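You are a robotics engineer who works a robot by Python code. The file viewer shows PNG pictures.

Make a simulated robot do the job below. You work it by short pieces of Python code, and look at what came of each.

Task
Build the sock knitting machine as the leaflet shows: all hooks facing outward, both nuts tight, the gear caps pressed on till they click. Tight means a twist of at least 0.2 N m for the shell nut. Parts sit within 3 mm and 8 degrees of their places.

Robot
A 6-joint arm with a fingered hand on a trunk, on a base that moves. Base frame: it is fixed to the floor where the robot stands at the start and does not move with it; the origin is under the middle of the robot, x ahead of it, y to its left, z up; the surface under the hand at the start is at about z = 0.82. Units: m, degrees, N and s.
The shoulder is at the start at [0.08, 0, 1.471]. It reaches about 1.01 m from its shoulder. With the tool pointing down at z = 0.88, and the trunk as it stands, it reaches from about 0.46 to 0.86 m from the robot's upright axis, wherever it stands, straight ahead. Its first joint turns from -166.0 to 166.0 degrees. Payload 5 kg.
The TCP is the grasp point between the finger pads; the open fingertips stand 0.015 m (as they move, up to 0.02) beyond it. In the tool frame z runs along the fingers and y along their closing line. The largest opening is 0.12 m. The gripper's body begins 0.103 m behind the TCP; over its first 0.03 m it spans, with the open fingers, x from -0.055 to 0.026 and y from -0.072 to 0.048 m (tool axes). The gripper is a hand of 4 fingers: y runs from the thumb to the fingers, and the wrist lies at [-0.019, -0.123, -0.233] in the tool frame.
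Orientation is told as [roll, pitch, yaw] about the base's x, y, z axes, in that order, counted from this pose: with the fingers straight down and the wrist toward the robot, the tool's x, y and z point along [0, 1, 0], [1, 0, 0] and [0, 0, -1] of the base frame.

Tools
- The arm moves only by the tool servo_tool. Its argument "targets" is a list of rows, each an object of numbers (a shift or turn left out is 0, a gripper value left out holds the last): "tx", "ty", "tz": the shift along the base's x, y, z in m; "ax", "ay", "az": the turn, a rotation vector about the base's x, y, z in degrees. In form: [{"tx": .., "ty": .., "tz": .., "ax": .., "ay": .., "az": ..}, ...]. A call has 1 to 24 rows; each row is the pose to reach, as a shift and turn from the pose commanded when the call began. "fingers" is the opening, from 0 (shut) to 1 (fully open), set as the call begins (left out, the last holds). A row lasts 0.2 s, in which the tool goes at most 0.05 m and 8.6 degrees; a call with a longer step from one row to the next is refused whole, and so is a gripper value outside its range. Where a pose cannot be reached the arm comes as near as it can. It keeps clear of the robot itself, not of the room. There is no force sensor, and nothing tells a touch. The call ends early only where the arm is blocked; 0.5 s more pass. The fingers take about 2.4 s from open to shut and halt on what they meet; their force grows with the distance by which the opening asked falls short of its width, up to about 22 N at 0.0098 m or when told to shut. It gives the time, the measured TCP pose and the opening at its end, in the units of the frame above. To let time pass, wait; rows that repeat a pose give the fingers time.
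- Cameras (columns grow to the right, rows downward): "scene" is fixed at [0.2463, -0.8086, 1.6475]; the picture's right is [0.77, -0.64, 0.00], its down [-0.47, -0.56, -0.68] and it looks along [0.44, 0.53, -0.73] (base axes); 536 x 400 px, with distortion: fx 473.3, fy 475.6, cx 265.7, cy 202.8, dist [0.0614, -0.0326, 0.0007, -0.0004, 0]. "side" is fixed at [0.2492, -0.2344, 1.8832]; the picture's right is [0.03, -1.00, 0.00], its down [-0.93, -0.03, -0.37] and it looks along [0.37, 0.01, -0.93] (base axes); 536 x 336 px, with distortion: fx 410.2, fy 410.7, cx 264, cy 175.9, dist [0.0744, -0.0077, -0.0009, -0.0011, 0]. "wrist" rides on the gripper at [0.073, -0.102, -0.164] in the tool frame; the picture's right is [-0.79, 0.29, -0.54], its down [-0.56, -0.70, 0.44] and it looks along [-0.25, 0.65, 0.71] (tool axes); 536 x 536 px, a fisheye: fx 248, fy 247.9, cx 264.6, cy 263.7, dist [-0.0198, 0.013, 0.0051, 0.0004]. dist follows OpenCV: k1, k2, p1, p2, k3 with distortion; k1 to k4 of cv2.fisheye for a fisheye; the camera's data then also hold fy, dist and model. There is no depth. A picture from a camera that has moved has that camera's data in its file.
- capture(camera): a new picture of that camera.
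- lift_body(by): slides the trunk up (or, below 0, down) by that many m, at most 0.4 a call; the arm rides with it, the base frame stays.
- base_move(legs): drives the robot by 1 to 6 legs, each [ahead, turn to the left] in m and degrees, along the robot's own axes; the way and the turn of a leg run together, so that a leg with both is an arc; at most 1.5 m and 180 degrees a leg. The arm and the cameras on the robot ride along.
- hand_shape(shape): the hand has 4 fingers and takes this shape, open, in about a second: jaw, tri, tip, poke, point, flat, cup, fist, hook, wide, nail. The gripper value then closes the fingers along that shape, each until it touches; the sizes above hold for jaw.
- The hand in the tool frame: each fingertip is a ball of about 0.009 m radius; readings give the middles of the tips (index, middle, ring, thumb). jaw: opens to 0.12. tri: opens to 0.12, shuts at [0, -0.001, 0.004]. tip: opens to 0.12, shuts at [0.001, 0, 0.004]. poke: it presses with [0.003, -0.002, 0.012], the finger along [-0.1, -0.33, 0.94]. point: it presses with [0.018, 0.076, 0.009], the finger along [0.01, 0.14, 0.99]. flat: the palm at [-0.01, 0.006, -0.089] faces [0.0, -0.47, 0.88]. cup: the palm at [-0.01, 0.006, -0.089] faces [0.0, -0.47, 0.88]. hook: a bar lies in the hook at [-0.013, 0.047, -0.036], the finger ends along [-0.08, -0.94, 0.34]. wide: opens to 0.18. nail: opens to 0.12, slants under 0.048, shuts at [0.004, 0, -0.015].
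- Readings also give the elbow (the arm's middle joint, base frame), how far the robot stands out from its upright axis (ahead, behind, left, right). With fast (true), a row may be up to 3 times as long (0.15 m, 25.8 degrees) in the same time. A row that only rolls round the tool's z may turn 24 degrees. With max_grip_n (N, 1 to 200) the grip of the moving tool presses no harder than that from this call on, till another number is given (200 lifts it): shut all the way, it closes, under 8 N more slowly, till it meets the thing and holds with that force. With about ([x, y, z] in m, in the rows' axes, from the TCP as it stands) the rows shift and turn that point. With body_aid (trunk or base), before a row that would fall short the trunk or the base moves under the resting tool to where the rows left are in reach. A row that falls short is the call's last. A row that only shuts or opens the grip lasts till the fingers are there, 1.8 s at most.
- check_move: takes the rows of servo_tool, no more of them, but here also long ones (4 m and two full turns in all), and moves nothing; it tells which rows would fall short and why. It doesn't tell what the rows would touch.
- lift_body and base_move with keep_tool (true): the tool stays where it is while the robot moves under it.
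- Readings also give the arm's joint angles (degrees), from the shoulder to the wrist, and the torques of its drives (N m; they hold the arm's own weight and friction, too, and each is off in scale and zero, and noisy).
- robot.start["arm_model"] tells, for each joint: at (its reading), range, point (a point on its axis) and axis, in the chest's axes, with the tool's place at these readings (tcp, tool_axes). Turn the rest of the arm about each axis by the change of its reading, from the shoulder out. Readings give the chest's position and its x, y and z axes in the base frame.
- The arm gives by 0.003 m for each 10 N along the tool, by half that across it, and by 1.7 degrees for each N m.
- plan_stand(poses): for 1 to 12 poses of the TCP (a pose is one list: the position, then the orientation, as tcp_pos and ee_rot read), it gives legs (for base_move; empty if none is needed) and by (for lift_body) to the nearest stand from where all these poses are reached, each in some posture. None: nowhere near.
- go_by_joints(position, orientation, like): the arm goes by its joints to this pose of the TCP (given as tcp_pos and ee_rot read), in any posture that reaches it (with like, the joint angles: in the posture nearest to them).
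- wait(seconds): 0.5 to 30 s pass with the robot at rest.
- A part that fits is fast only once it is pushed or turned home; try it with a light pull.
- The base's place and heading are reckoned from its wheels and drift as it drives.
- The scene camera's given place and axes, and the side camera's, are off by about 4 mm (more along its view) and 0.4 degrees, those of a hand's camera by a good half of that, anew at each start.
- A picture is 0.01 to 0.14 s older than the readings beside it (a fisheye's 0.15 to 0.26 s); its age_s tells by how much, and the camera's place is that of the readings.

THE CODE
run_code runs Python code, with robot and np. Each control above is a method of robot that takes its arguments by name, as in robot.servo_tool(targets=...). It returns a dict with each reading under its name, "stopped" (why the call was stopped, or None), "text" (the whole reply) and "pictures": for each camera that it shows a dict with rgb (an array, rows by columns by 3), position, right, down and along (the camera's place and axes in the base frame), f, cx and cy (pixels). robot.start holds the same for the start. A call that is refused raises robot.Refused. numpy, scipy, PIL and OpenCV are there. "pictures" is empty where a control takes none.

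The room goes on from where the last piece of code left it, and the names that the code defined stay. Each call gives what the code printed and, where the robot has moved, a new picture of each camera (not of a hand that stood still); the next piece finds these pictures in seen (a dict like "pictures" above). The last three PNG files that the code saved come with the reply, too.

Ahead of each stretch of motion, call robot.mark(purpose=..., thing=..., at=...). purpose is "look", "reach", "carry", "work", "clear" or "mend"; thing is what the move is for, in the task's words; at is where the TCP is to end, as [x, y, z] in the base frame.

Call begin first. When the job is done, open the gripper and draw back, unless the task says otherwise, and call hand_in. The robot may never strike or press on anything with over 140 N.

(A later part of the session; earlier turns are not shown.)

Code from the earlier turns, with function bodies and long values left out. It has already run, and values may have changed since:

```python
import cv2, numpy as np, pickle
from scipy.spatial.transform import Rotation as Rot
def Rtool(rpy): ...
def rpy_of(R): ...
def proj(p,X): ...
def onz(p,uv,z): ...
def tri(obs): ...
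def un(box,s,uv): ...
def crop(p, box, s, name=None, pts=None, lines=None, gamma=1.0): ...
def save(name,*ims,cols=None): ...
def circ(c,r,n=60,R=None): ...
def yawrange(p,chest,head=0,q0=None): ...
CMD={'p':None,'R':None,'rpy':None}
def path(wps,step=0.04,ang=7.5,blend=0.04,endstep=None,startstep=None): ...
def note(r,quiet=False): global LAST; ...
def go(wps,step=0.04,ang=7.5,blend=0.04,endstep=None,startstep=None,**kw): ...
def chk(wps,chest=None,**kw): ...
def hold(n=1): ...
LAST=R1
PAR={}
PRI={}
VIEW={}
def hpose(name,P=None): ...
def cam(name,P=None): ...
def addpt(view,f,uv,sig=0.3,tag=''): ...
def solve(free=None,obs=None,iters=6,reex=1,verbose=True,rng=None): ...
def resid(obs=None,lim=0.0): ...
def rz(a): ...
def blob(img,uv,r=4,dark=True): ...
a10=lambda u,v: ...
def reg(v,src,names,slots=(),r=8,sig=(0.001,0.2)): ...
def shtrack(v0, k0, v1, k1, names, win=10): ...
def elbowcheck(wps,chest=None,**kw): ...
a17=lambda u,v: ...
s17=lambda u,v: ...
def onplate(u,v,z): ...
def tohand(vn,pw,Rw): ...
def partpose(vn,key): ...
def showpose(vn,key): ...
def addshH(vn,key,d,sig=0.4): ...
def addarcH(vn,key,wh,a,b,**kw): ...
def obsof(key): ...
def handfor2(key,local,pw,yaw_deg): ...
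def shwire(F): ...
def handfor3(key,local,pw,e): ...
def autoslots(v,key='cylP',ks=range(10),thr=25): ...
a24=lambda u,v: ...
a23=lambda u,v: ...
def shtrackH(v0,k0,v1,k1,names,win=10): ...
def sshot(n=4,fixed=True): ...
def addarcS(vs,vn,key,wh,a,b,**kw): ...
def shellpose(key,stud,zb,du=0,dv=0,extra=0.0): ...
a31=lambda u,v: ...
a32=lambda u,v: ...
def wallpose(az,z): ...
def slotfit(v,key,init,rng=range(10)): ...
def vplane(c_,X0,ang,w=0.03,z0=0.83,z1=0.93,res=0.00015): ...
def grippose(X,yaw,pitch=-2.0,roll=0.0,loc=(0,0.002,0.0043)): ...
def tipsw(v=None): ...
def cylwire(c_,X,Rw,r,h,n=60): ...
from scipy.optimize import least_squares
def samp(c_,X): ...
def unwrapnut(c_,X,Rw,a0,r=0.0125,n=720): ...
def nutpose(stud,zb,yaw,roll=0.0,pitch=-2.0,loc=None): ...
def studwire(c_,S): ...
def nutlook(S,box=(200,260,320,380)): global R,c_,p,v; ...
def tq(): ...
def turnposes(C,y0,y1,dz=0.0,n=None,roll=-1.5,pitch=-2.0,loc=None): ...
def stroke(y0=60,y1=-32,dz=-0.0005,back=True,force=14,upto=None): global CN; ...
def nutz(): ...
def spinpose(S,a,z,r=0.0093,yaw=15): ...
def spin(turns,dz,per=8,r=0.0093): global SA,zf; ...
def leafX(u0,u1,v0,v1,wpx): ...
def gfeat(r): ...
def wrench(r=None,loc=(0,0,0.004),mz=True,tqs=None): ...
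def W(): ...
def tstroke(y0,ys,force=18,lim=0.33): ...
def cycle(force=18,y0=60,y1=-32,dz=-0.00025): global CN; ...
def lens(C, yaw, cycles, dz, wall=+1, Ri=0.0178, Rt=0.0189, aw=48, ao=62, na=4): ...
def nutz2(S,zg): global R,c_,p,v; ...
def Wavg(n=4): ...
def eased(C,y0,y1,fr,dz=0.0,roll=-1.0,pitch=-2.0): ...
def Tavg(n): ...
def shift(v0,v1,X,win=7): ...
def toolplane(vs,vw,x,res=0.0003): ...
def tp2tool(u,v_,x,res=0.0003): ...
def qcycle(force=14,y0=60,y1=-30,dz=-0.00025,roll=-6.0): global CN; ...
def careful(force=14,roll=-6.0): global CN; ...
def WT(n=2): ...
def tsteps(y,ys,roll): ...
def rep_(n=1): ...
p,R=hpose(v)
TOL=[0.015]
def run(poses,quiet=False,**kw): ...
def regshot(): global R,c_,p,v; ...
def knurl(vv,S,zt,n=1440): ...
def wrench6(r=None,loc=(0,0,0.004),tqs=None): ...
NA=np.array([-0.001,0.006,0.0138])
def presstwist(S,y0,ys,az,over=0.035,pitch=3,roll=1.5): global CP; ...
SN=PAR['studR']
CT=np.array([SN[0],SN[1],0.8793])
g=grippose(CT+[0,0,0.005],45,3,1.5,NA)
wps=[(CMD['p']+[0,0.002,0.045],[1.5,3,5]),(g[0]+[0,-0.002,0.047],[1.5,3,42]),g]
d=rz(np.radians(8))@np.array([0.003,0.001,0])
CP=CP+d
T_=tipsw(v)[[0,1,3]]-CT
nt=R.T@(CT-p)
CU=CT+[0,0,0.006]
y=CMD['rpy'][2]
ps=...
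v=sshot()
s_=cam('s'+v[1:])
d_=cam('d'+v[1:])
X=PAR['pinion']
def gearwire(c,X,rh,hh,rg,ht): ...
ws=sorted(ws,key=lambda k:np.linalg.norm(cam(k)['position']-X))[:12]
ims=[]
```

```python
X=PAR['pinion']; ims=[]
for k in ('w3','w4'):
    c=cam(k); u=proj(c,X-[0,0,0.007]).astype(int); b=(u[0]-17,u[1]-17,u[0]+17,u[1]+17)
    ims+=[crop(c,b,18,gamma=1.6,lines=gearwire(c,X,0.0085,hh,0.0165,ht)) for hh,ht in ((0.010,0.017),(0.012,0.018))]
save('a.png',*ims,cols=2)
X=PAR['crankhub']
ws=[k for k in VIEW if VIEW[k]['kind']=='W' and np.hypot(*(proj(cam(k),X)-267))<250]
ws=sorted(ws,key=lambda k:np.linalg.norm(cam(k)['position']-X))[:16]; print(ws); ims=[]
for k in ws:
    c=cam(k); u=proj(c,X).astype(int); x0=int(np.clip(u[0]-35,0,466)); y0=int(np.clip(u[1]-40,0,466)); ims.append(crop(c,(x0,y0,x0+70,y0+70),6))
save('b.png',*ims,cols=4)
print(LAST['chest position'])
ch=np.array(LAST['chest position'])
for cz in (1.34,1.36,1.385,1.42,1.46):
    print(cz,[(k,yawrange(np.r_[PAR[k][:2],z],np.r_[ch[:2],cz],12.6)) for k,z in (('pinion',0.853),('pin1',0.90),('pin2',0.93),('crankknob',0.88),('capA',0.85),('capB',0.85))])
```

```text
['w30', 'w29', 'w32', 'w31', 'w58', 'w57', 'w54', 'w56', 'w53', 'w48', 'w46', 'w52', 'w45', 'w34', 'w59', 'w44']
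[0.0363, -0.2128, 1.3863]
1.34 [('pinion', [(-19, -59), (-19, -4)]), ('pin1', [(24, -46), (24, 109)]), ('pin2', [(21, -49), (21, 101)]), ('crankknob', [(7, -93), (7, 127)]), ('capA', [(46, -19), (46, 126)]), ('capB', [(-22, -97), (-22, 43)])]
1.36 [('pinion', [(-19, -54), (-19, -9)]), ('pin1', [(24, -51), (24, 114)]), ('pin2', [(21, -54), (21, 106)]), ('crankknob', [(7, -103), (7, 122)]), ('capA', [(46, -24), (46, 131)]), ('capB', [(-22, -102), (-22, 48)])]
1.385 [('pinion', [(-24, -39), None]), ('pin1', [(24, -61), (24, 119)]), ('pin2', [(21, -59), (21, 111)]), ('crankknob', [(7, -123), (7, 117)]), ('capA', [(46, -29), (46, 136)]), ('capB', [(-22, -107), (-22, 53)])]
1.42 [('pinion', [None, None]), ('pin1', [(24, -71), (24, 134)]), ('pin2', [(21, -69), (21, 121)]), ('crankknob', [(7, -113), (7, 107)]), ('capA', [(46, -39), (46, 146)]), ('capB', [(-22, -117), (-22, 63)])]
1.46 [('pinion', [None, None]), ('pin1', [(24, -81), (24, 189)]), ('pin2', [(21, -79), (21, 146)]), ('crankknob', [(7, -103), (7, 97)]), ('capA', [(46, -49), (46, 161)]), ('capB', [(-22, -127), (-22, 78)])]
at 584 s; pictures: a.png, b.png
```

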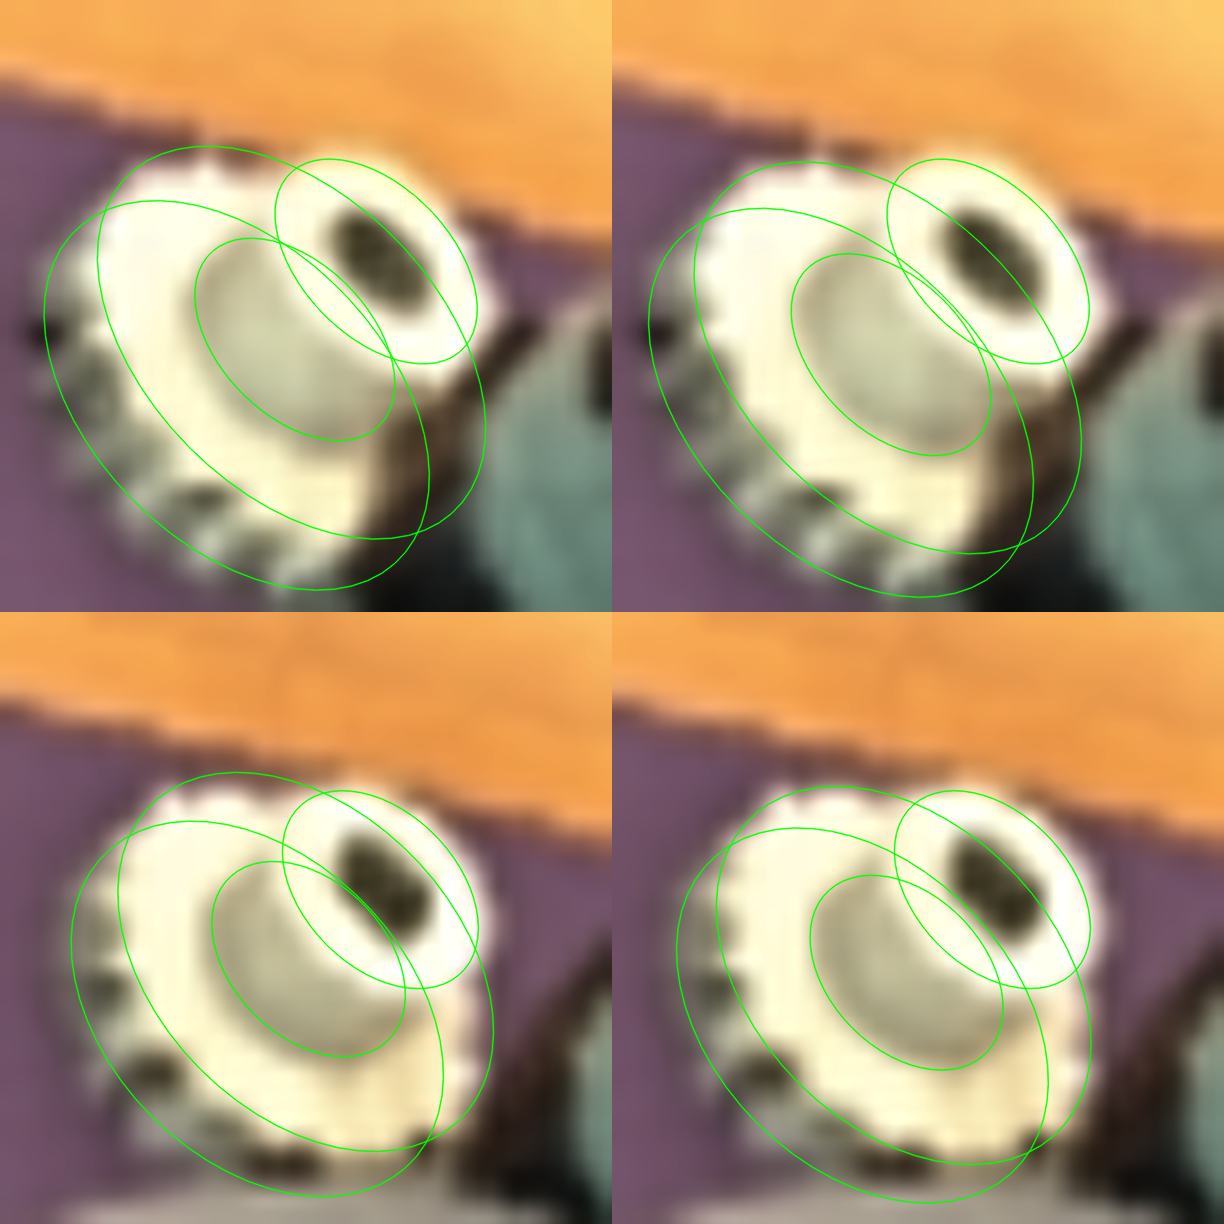

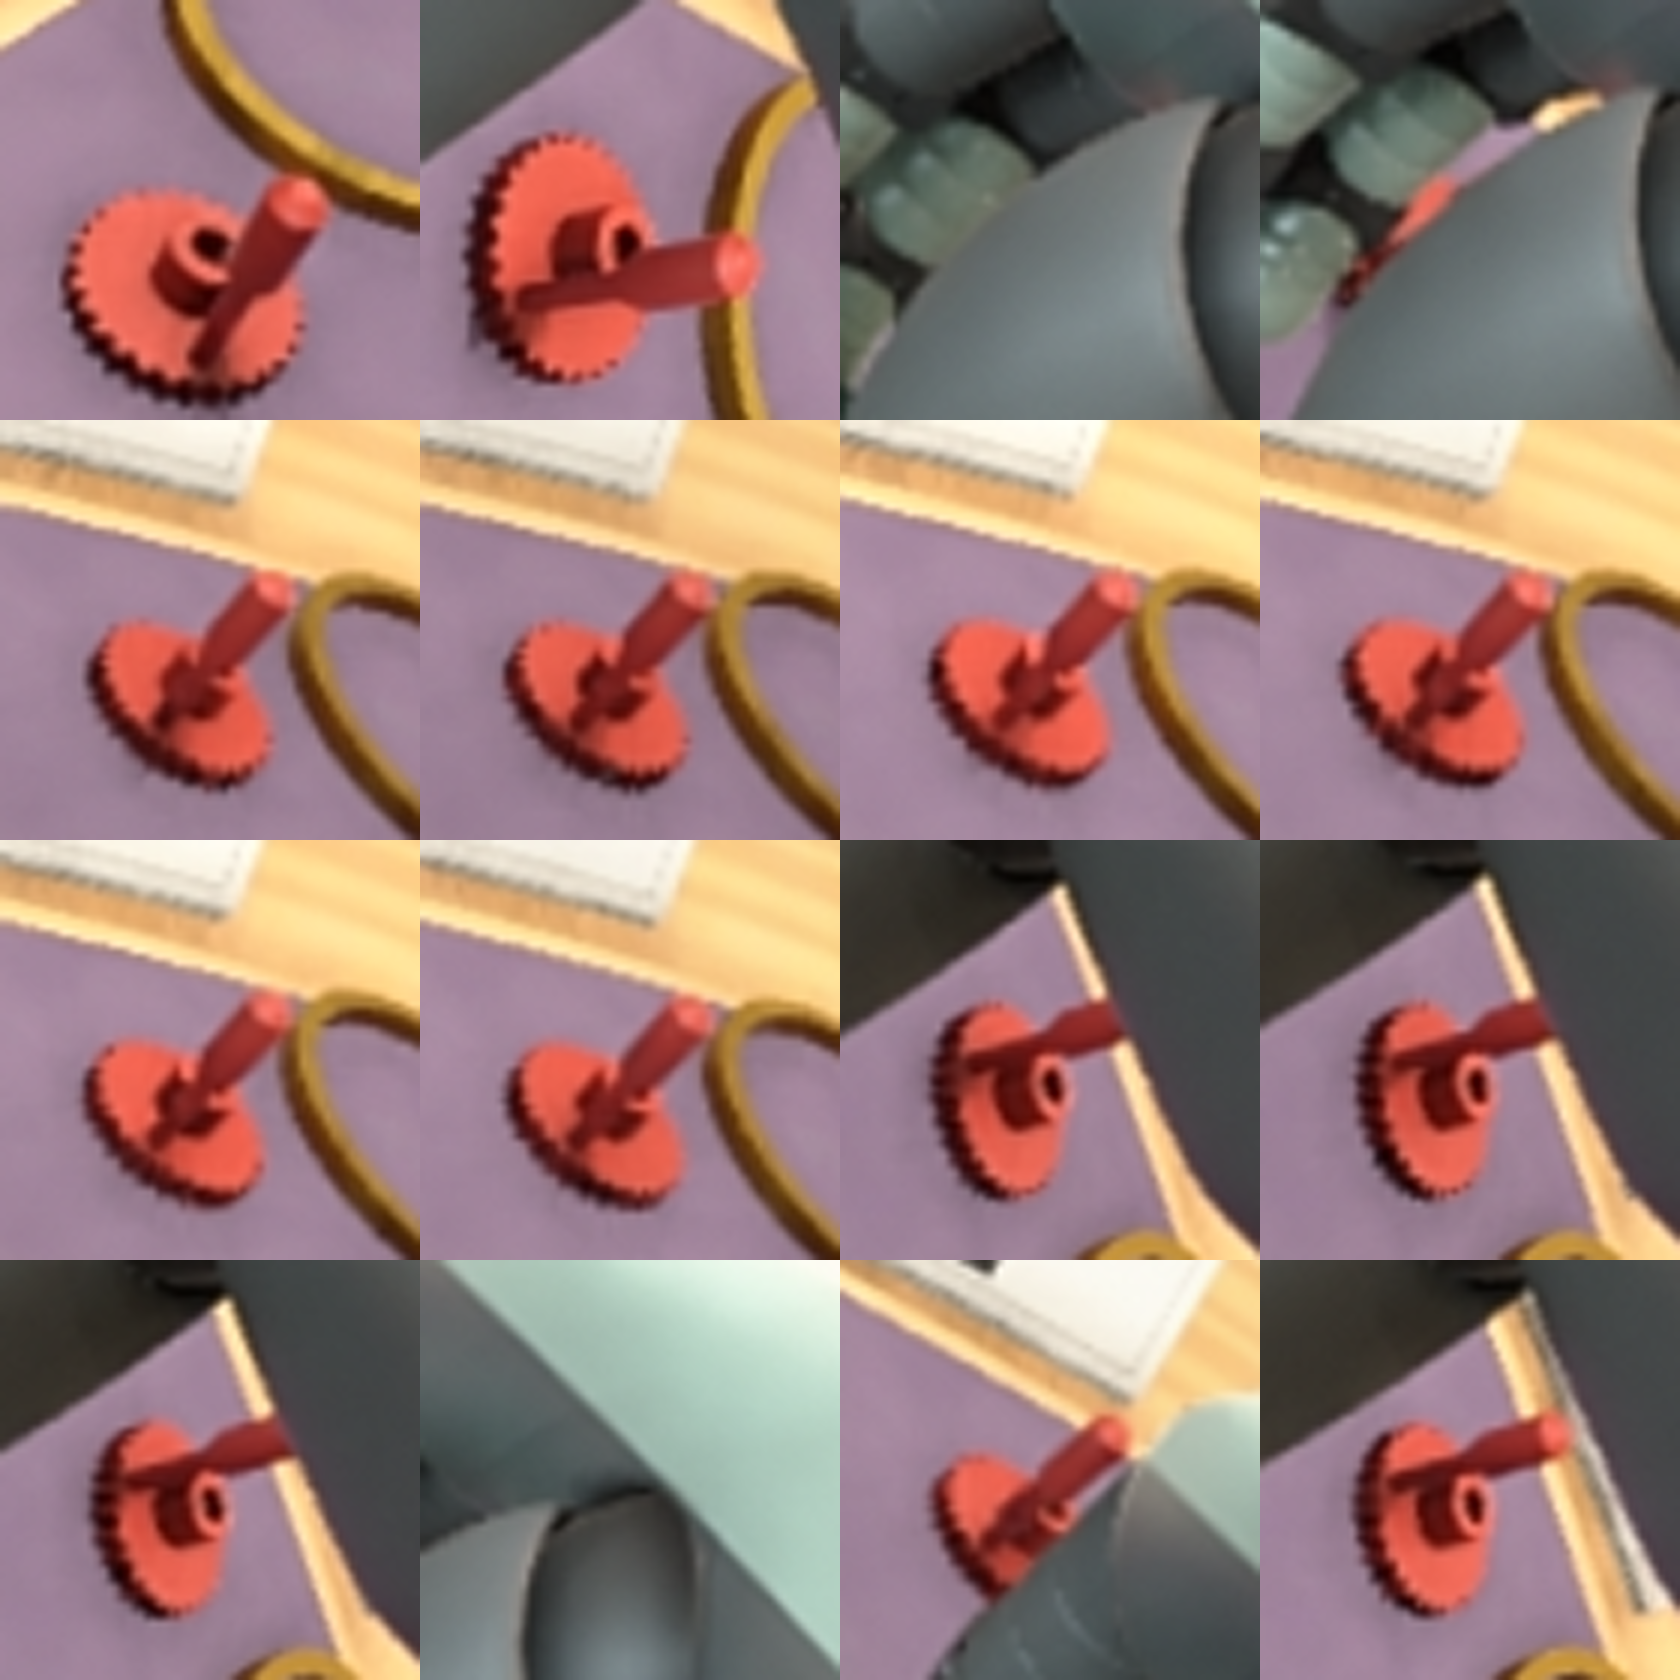

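```python
for nm,us,ud in (('base',(449,193),(350,56)),('knob',(498,76),None),('signL',(419,192),(339,70)),('signR',(461,209),(372,64))):
    if ud: print(nm,tri([(s_,np.array(us,float)),(d_,np.array(ud,float))]))
save('a.png',crop(s_,(380,60,536,270),5),crop(d_,(320,0,410,130),8))
PAR['pinion']
```

```text
base (array([ 1.0781, -0.4765,  0.8323]), array([-0.3393,  0.2833,  0.1737, -0.5417]))
signL (array([ 1.0123, -0.437 ,  0.8479]), array([ 0.0046, -0.0038, -0.0022,  0.0073]))
signR (array([ 1.0282, -0.5341,  0.8604]), array([-0.3833,  0.3204,  0.2001, -0.6318]))
at 584 s; pictures: a.png
```

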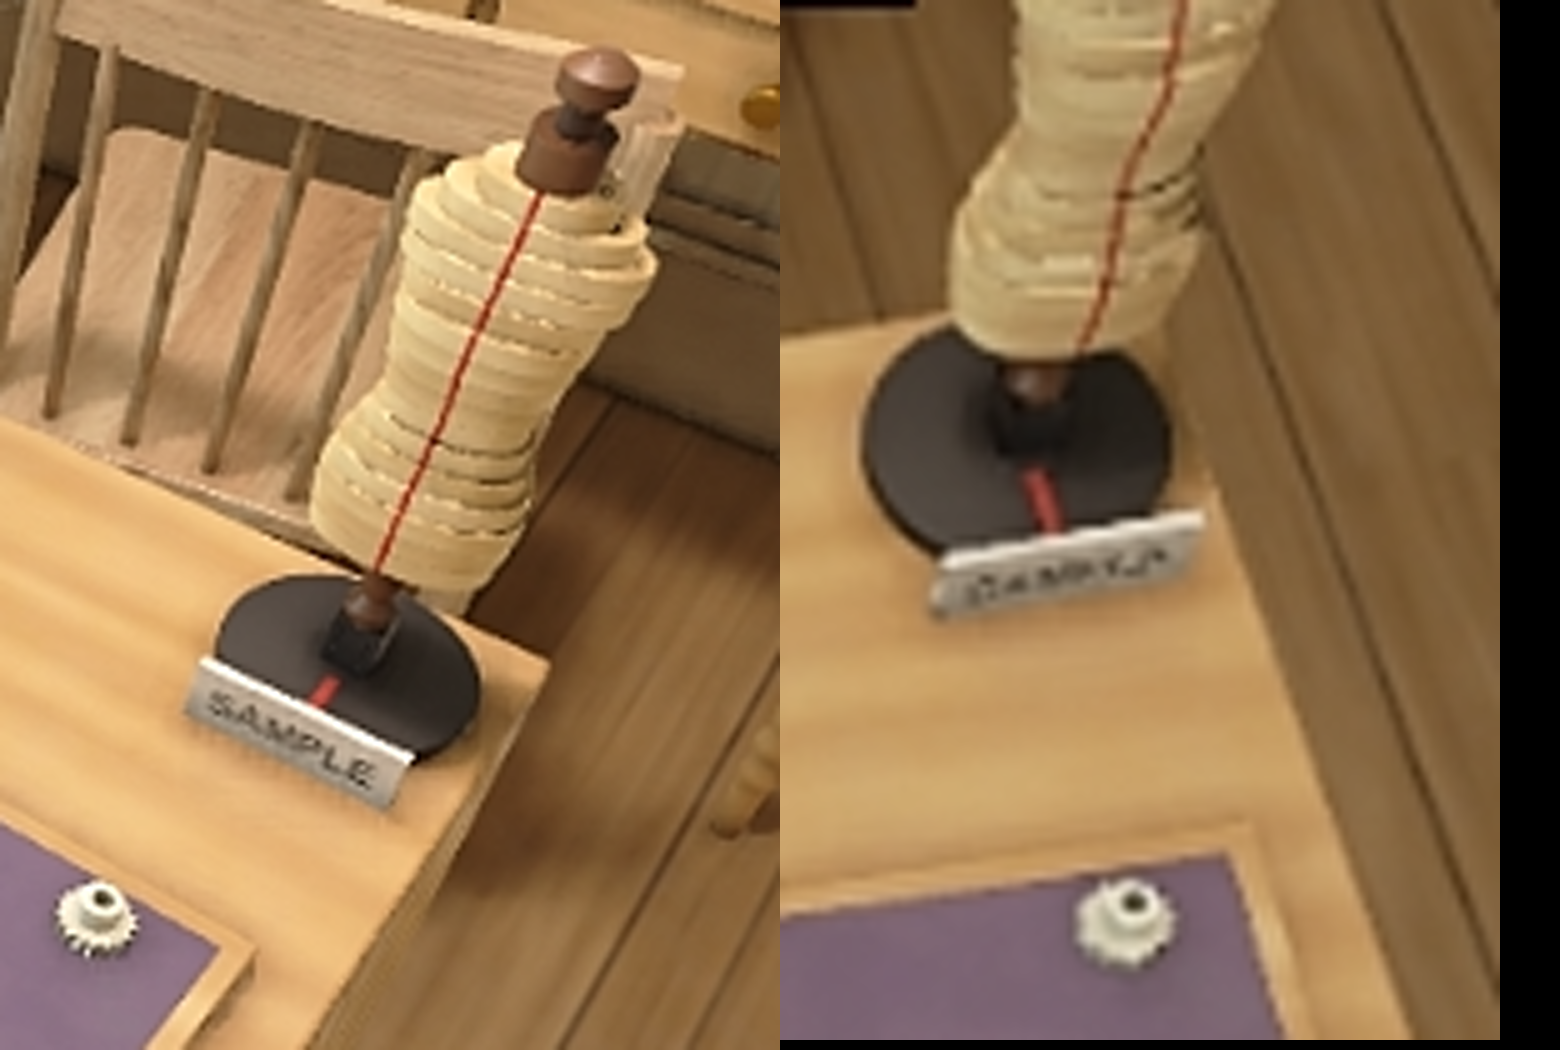

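```python
GP=grippose([0.8656,-0.5013,0.8502],-27,loc=(0.0007,-0.0003,0.004))
robot.mark(purpose='reach',thing='pinion',at=GP[0].round(4).tolist())
note(robot.hand_shape(shape='tip'),quiet=True)
wps=[(CMD['p']+[0.05,-0.04,0.035],[0,-2,-3]),(GP[0]+[-0.05,0.07,0.11],[0,-2,-25]),(GP[0]+[0,0,0.062],GP[1])]
chk(wps)
go(wps,fingers=0.25,max_grip_n=7,endstep=0.008)
z0=LAST['chest position'][2]; t0_=np.array(LAST['tcp_pos']); r=robot.lift_body(by=-0.04); CMD['p'][2]+=r['chest position'][2]-z0; note(r)
v=sshot(); c_=cam(v); p,R=hpose(v); s_=cam('s'+v[1:])
uv=blob(c_['rgb'],proj(c_,PAR['pinion']),7); print('hand-cmd',(p-CMD['p'])*1e3,LAST['fingertips'])
addpt(v,'pinion',uv,0.3); PRI['v_'+v]=(np.zeros(6),np.array([.0005]*3+[np.radians(.1)]*3)); solve(['pinion']); resid(obsof('pinion'),0.4) if False else None
print(onz(c_,uv,0.8528),R.T@(onz(c_,uv,0.8528)-p))
save('a.png',crop(c_,(215,270,305,360),10,gamma=1.3,lines=gearwire(c_,onz(c_,uv,0.8528),0.0085,0.0115,0.017,0.018)))
```

```text
rows 16 max ik err 0.0 qmin [  1.   2.   0.  45.  -7. -95.   4.] qmax [ 36.  50.   0. 129.  -3. -56.   9.] max dq 10.1
t 588.4 stop None tcp [0.8652, -0.504, 0.9149] [0.0, -1.7, -27.4] err mm [-0.2 -2.  -1.3] w 0.0311 q [35.7, 50.5, 0.0, 44.1, -3.3, -56.0, 5.3] tq [-0.42, 34.17, -0.2, 11.13, 0.07, 1.3, 0.12] chest z 1.3863
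  TEXT: ["joints allow a turn about the tool's z of: [40.0, -30.0]"]
t 589.4 stop None tcp [0.8665, -0.5015, 0.8756] [-0.1, -1.8, -27.3] err mm [ 1.1  0.5 -0.7] w 0.0311 q [35.6, 50.3, 0.0, 44.1, -3.4, -55.6, 5.3] tq [0.57, 33.59, -0.19, 10.87, 0.06, 1.28, 0.11] chest z 1.3464
w90 hand-tcp mm [ 0.  -0.8  0. ] rot [ -0.06  -1.78 -27.22] [ -0.1  -1.7 -27.3]
hand-cmd [-0.8157 -0.1631 -1.4018] [[0.0011, 0.0239, 0.0051], [-0.0113, -0.0032, -0.0537], [-0.0329, -0.0086, -0.0656], [-0.0003, -0.0253, 0.0027]]
pinion [ 864.9 -501.   852.6] +- [0.4 0.3 0.5]
[ 0.8646 -0.501   0.8528] [ 0.0011 -0.0012  0.0221]
at 590 s; pictures: scene, wrist, side, a.png
```

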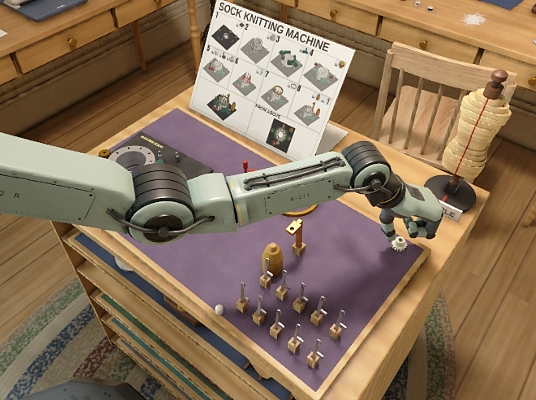

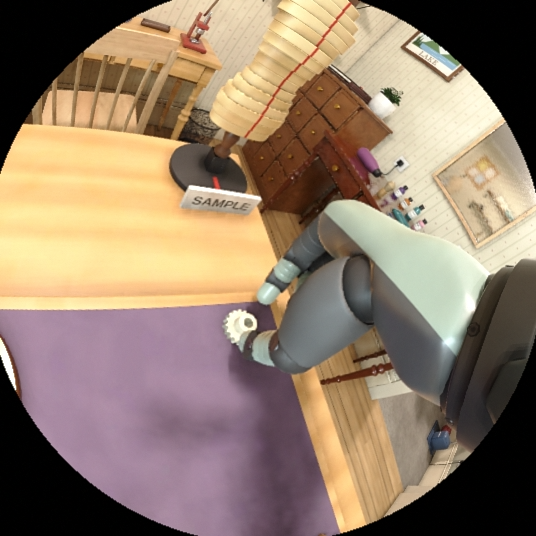

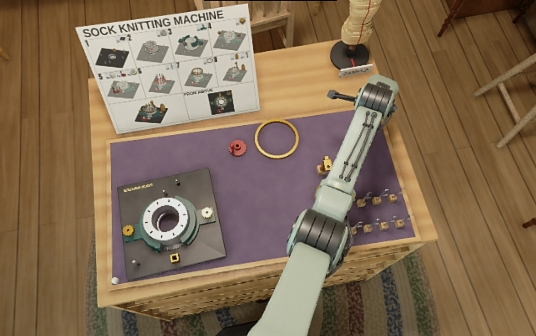

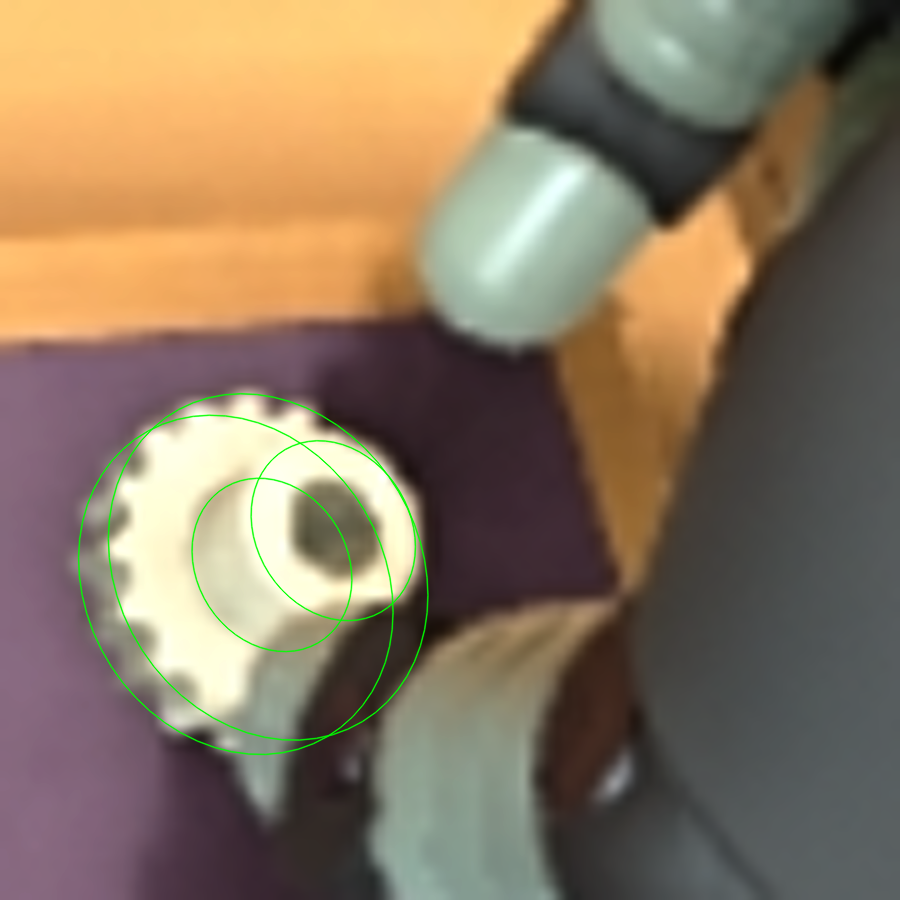

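```python
g=grippose([0.8648,-0.5010,0.8500],-27,loc=(0.0007,-0.0002,0.004)); off=p-CMD['p']
go([(g[0]-off,g[1])],step=0.008,endstep=0.003); print(W())
run(hold(2),fingers=0.0,max_grip_n=7); print(LAST['fingertips'],W())
robot.mark(purpose='carry',thing='pinion',at=[0.604,0.0416,0.865])
go([(CMD['p']+[0,0,0.03],CMD['rpy'])],step=0.01,endstep=0.008,startstep=0.003)
v=sshot(); c_=cam(v); p,R=hpose(v); s_=cam('s'+v[1:]); print(LAST['fingertips'],LAST['grip_width'])
X=p+R@np.array([0.0007,-0.0002,0.0015]); u=proj(s_,X).astype(int)
save('a.png',crop(c_,(225,280,305,360),10,gamma=1.3,lines=gearwire(c_,X,0.0085,0.0115,0.017,0.018)),crop(s_,(u[0]-20,u[1]-18,u[0]+20,u[1]+22),20,lines=gearwire(s_,X,0.0085,0.0115,0.017,0.018)))
```

```text
t 591.3 stop None tcp [0.867, -0.5013, 0.8543] [-0.1, -1.7, -27.3] err mm [ 1.6  0.2 -1.1] w 0.0311 q [35.6, 50.8, 0.0, 39.6, -3.6, -51.6, 5.7] tq [0.58, 33.5, -0.25, 11.43, 0.13, 1.13, 0.06] chest z 1.3464
  TEXT: ["joints allow a turn about the tool's z of: [30.0, -30.0]"]
[-0.79  0.26  0.56 -0.02]
t 593.0 stop None tcp [0.8667, -0.5012, 0.8543] [-0.1, -1.7, -27.3] err mm [ 1.3  0.3 -1.1] w 0.0128 q [35.6, 50.7, 0.0, 39.6, -3.6, -51.7, 5.7] tq [0.12, 34.18, -0.16, 11.4, 0.14, 1.1, 0.02] chest z 1.3464
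  TEXT: ["joints allow a turn about the tool's z of: [30.0, -30.0]"]
[[0.0023, 0.0138, 0.0052], [-0.0106, -0.0036, -0.0633], [-0.0326, -0.008, -0.0714], [0.0008, -0.0183, 0.002]] [-1.23  0.63  1.31  0.04]
t 594.2 stop None tcp [0.8653, -0.5016, 0.8844] [-0.1, -1.8, -27.3] err mm [-0.1 -0.1 -1. ] w 0.0151 q [35.6, 50.2, 0.0, 45.7, -3.4, -57.2, 5.3] tq [0.71, 34.43, -0.3, 10.97, 0.12, 1.09, 0.04] chest z 1.3464
  TEXT: ["joints allow a turn about the tool's z of: [40.0, -30.0]"]
w91 hand-tcp mm [ 0.2 -0.9 -1. ] rot [ -0.07  -1.67 -27.23] [ -0.1  -1.7 -27.3]
[[0.0021, 0.0156, 0.0062], [-0.0108, -0.0033, -0.0648], [-0.0326, -0.0073, -0.0733], [0.0001, -0.0184, 0.0028]] 0.0151
at 595 s; pictures: scene, wrist, side, a.png
```

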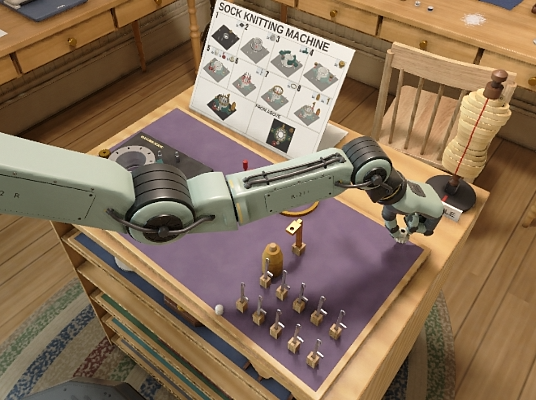

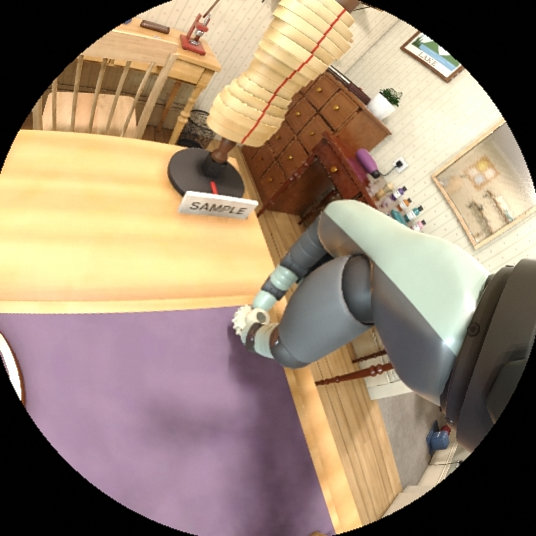

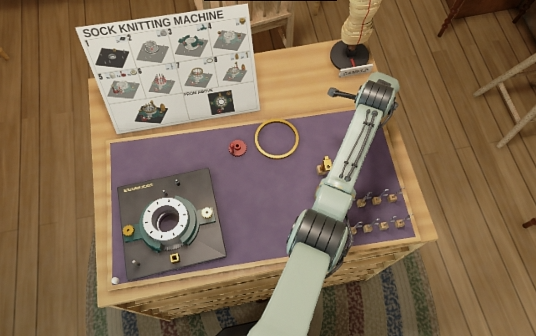

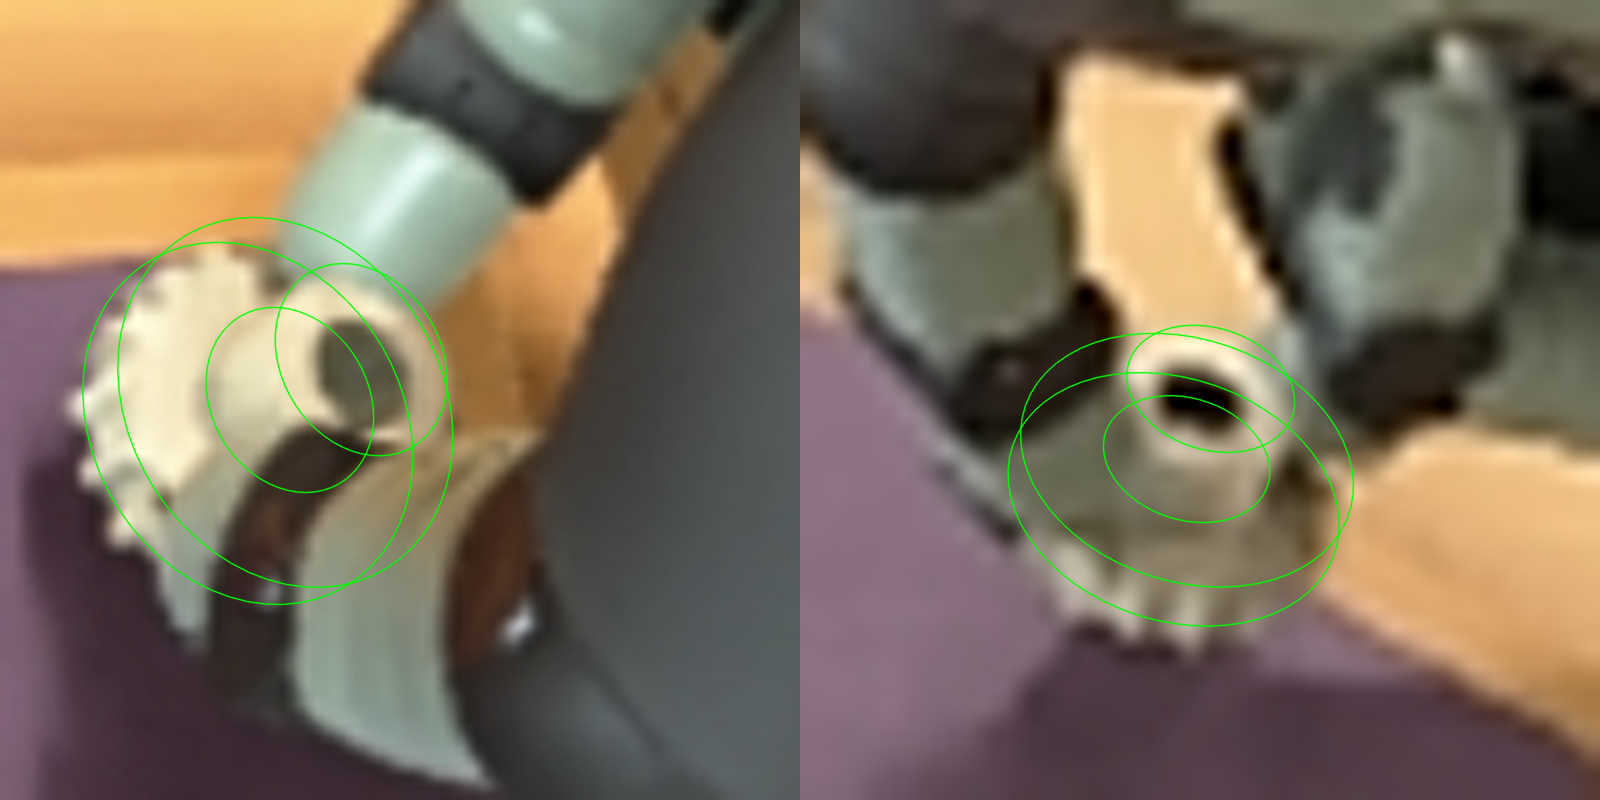

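```python
uvw=blob(c_['rgb'],(261.2,317),7.2); uvs=blob(s_['rgb'],un((u[0]-20,u[1]-18),20,(400,402)),3.2)
s0=cam('s90'); uvs0=blob(s0['rgb'],proj(s0,PAR['pinion']),3.2); bias=uvs0-proj(s0,PAR['pinion']); print(bias)
X,r_=tri([(c_,uvw),(s_,uvs-bias)]); print(uvw,r_,R.T@(X-p))
def gw(c,X,Rw,rh=0.0085,hh=0.0115,rg=0.0172,ht=0.018): 
    a=Rw[:,2]; return [proj(c,circ(X,0.0042,R=Rw)),proj(c,circ(X-a*hh,rh,R=Rw)),proj(c,circ(X-a*hh,rg,R=Rw)),proj(c,circ(X-a*ht,rg,R=Rw))]
c0=cam('w90'); ims=[crop(c0,(218,300,268,350),12,gamma=1.3,lines=gw(c0,PAR['pinion'],np.eye(3)))]
u0=proj(s0,PAR['pinion']).astype(int); ims2=[crop(s0,(u0[0]-15,u0[1]-10,u0[0]+15,u0[1]+20),20,lines=gw(s0,PAR['pinion'],np.eye(3)))]
for ay,ax_ in ((0,0),(4,0),(4,4)):
    Rw=Rot.from_rotvec(R[:,1]*np.radians(ay)+R[:,0]*np.radians(ax_)).as_matrix(); print(ay,ax_,R.T@Rw[:,2])
    ims.append(crop(c_,(226,294,276,344),12,gamma=1.3,lines=gw(c_,X,Rw))); ims2.append(crop(s_,(u[0]-15,u[1]-10,u[0]+15,u[1]+20),20,lines=gw(s_,X,Rw)))
save('a.png',*ims,cols=2); save('b.png',*ims2,cols=2)
```

```text
[0.2875 0.433 ]
[260.0894 319.3185] [ 0.1182 -0.2286 -0.5254  0.3353] [-0.     -0.0035  0.0017]
0 0 [-0.0015  0.0294 -0.9996]
4 0 [-0.0712  0.0294 -0.997 ]
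4 4 [-0.0711  0.099  -0.9925]
at 595 s; pictures: a.png, b.png
```

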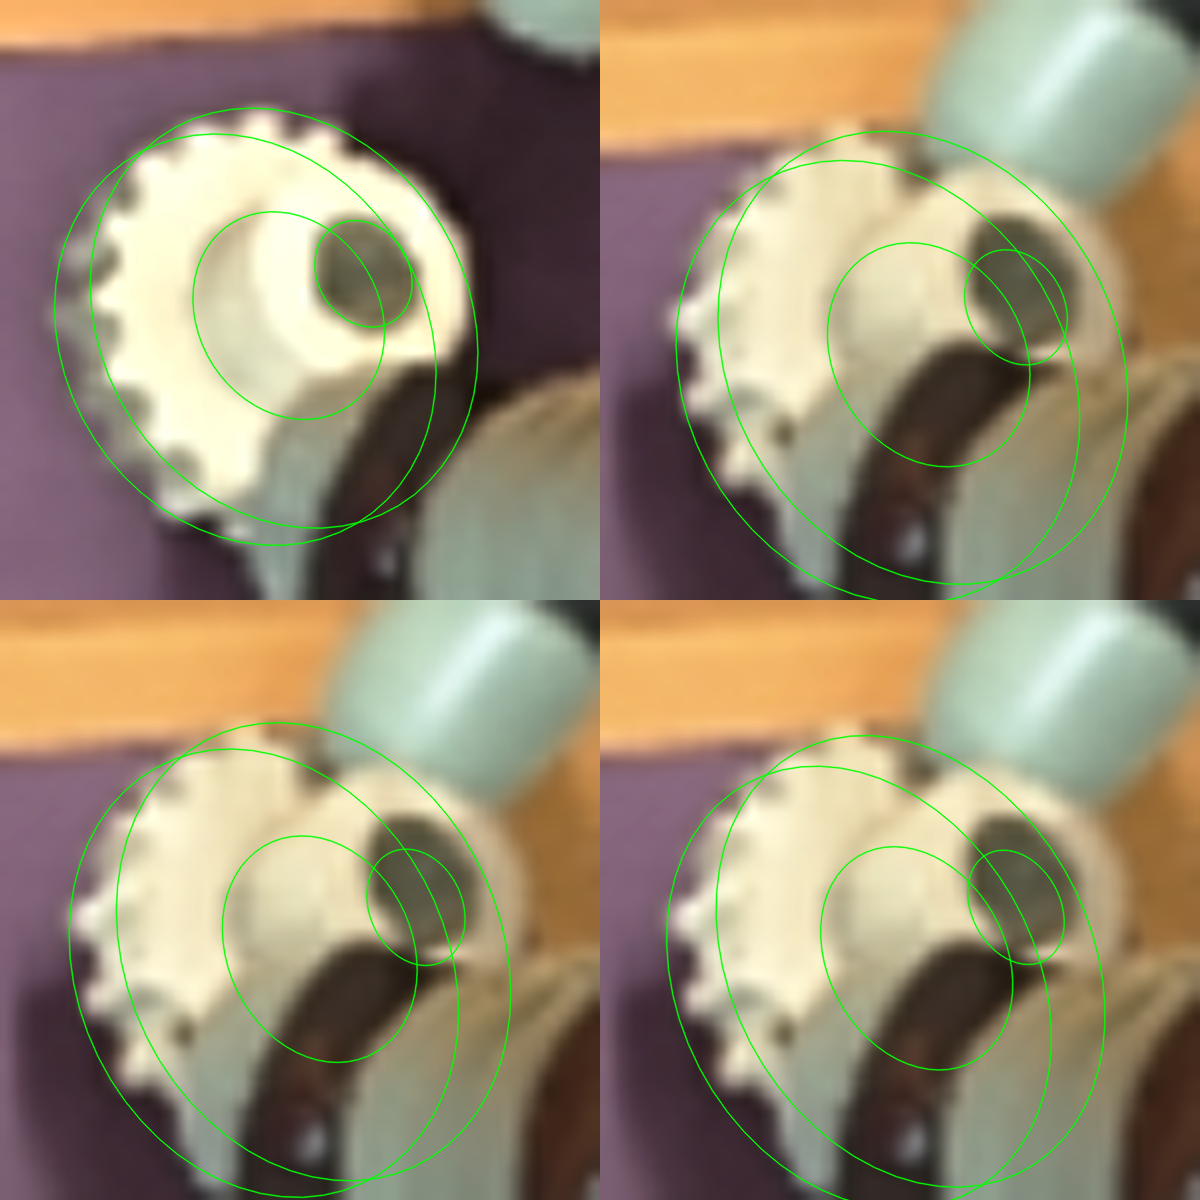

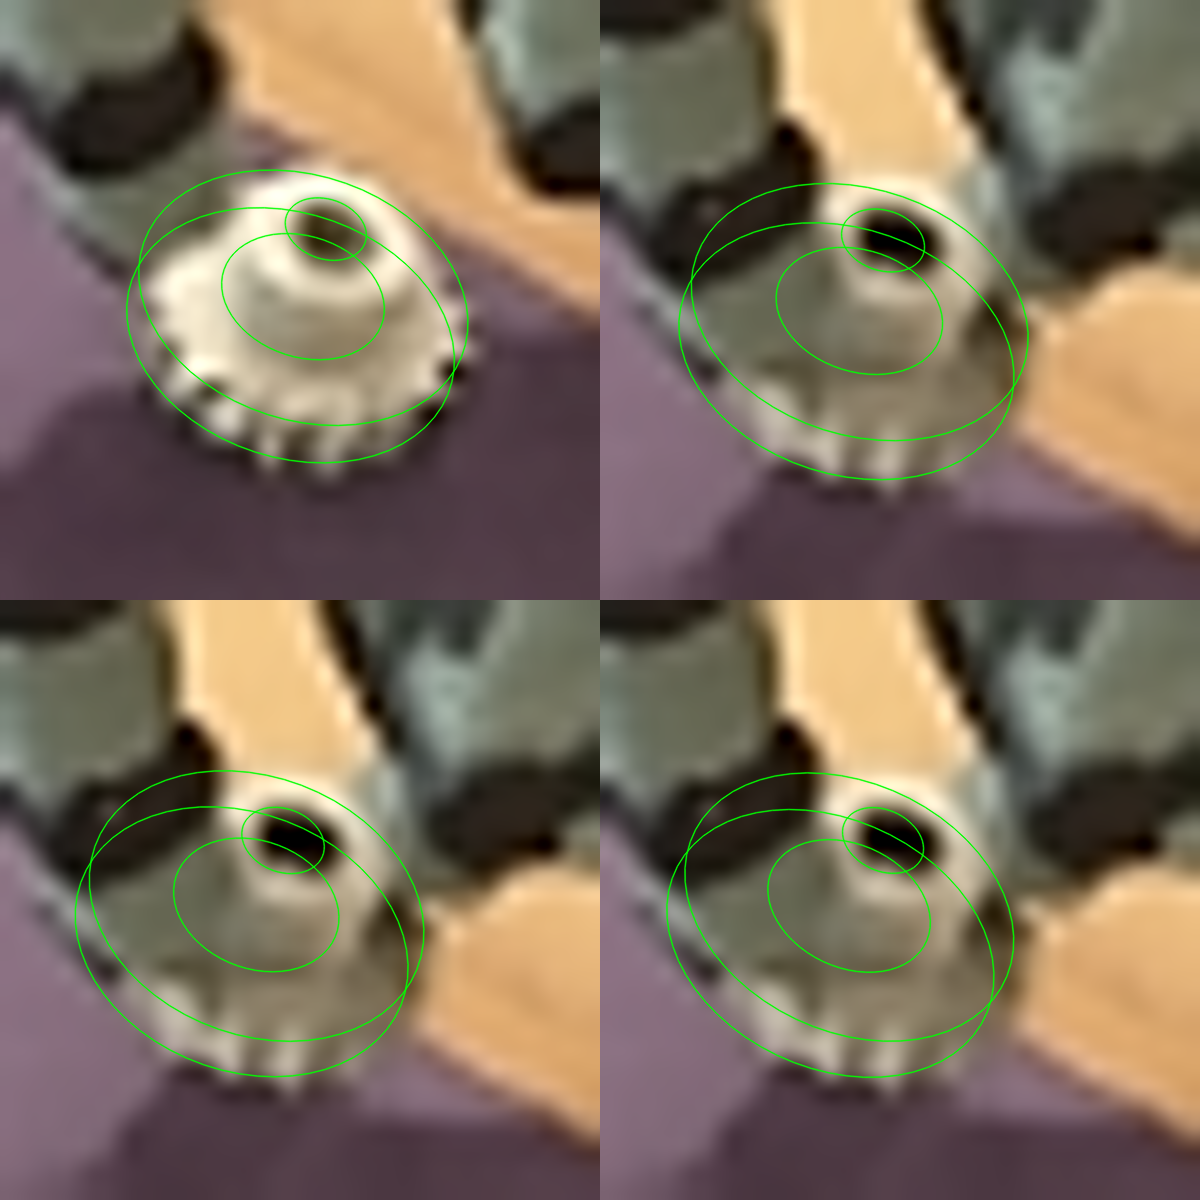

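```python
X,r_=tri([(c_,np.array([260.7,317.1])),(s_,uvs-bias)]); HT=R.T@(X-p); print(r_,HT)
upT=np.array([-0.03,0.08,-1.0]); upT/=np.linalg.norm(upT)
def level(upT,yaw):
    s=least_squares(lambda a:(Rtool([a[0],a[1],yaw])@upT)[:2],[0,0]); return np.array([s.x[0],s.x[1],yaw])
HB=HT-0.018*upT; e=level(upT,103); print(HB,e)
PIN=PAR['pin1']; A3=(np.r_[PIN[:2],0.875+0.007]-Rtool(e)@HB,e)
wps=[(CMD['p']+[-0.03,0.04,0.06],[0,-2,-20]),(A3[0]+[0.02,-0.03,0.045],e+[0,0,-10]),(A3[0]+[0,0,0.015],e),A3]
print(chk(wps)); elbowcheck(wps)
ps=path(wps); print(np.array([np.r_[a,b[2]] for a,b in ps]))
```

```text
[-0.0323  0.0631  0.1438 -0.0935] [ 0.0004 -0.0019  0.0012]
[ 0.0009 -0.0034  0.0191] [ -1.7184  -4.5719 103.    ]
rows 21 max ik err 0.0 qmin [   2.   27.    0.   53.   -2. -111.  -74.] qmax [ 35.  48.   0.  99.  45. -62.   3.] max dq 9.4
True
elbow closest [ 0.3372 -0.1527  1.0063] beyond edge -0.059
[[  0.8587  -0.4926   0.8988 -25.4386]
 [  0.8476  -0.4777   0.9207 -22.8219]
 [  0.8315  -0.4511   0.9416 -17.3634]
 [  0.8168  -0.4199   0.9455 -10.1044]
 [  0.8033  -0.3894   0.9455  -2.8456]
 [  0.7897  -0.3589   0.9456   4.4131]
 [  0.7761  -0.3284   0.9457  11.6718]
 [  0.7625  -0.2978   0.9457  18.9305]
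 [  0.749   -0.2673   0.9458  26.1892]
 [  0.7354  -0.2368   0.9459  33.4479]
 [  0.7218  -0.2063   0.9459  40.7067]
 [  0.7082  -0.1758   0.946   47.9654]
 [  0.6947  -0.1453   0.946   55.2241]
 [  0.6811  -0.1148   0.9461  62.4828]
 [  0.6675  -0.0843   0.9462  69.7415]
 [  0.6539  -0.0538   0.9462  77.0002]
 [  0.6404  -0.0232   0.9463  84.259 ]
 [  0.6267   0.0061   0.9435  91.5183]
 [  0.6137   0.0289   0.9309  98.1404]
 [  0.605    0.0421   0.9141 102.5276]
 [  0.604    0.0435   0.9013 103.    ]]
at 595 s; pictures: none, as the robot has not moved
```

```python
go(wps,endstep=0.005)
regshot(); print('hand-cmd',(p-CMD['p'])*1e3,rpy_of(R),LAST['fingertips'],W()); print('bottom-pin',(p+R@HB-PIN)*1e3)
def pinwire(c,S,r0=0.004): return [proj(c,circ(S,0.003,20)),proj(c,circ(np.r_[S[:2],0.8455],r0,20))]
def frame(R,upT):
    a=R@upT; x=np.cross([0,1,0],a); x/=np.linalg.norm(x); return np.c_[x,np.cross(a,x),a]
L=pinwire(c_,PIN)+pinwire(c_,PAR['pin2'])+gw(c_,p+R@HT,frame(R,upT))
s_=cam('s'+v[1:]); d_=cam('d'+v[1:]); u=proj(s_,PIN).astype(int); u2=proj(d_,PIN).astype(int)
save('a.png',crop(c_,(200,265,310,375),9,gamma=0.9,lines=L))
save('b.png',crop(s_,(u[0]-25,u[1]-28,u[0]+25,u[1]+22),14,lines=pinwire(s_,PIN)+gw(s_,p+R@HT,frame(R,upT))),crop(d_,(u2[0]-25,u2[1]-25,u2[0]+25,u2[1]+25),14,lines=pinwire(d_,PIN)))
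```

```text
t 599.3 stop None tcp [0.6049, 0.0437, 0.8999] [-1.4, -4.4, 102.6] err mm [ 0.9  0.2 -1.4] w 0.0134 q [1.7, 27.7, 0.0, 89.0, 44.6, -109.6, -73.6] tq [0.93, 23.74, -0.17, 9.37, 1.14, 0.39, 0.09] chest z 1.3464
  TEXT: ["joints allow a turn about the tool's z of: [150.0, -10.0]"]
w92 hand-tcp mm [ 0.1 -0.8 -1.3] rot [ -1.42  -4.32 102.53] [ -1.4  -4.4 102.6]
hand-cmd [ 0.9156 -0.0128 -1.4098] [ -1.5126  -4.3399 102.6575] [[0.0021, 0.0143, 0.0043], [-0.0111, -0.003, -0.0697], [-0.0333, -0.0047, -0.0782], [0.0006, -0.0178, 0.0028]] [ 0.11 -0.37  0.04 -0.08]
bottom-pin [ 0.8545 -0.1048  5.8274]
at 600 s; pictures: scene, wrist, side, a.png, b.png
```

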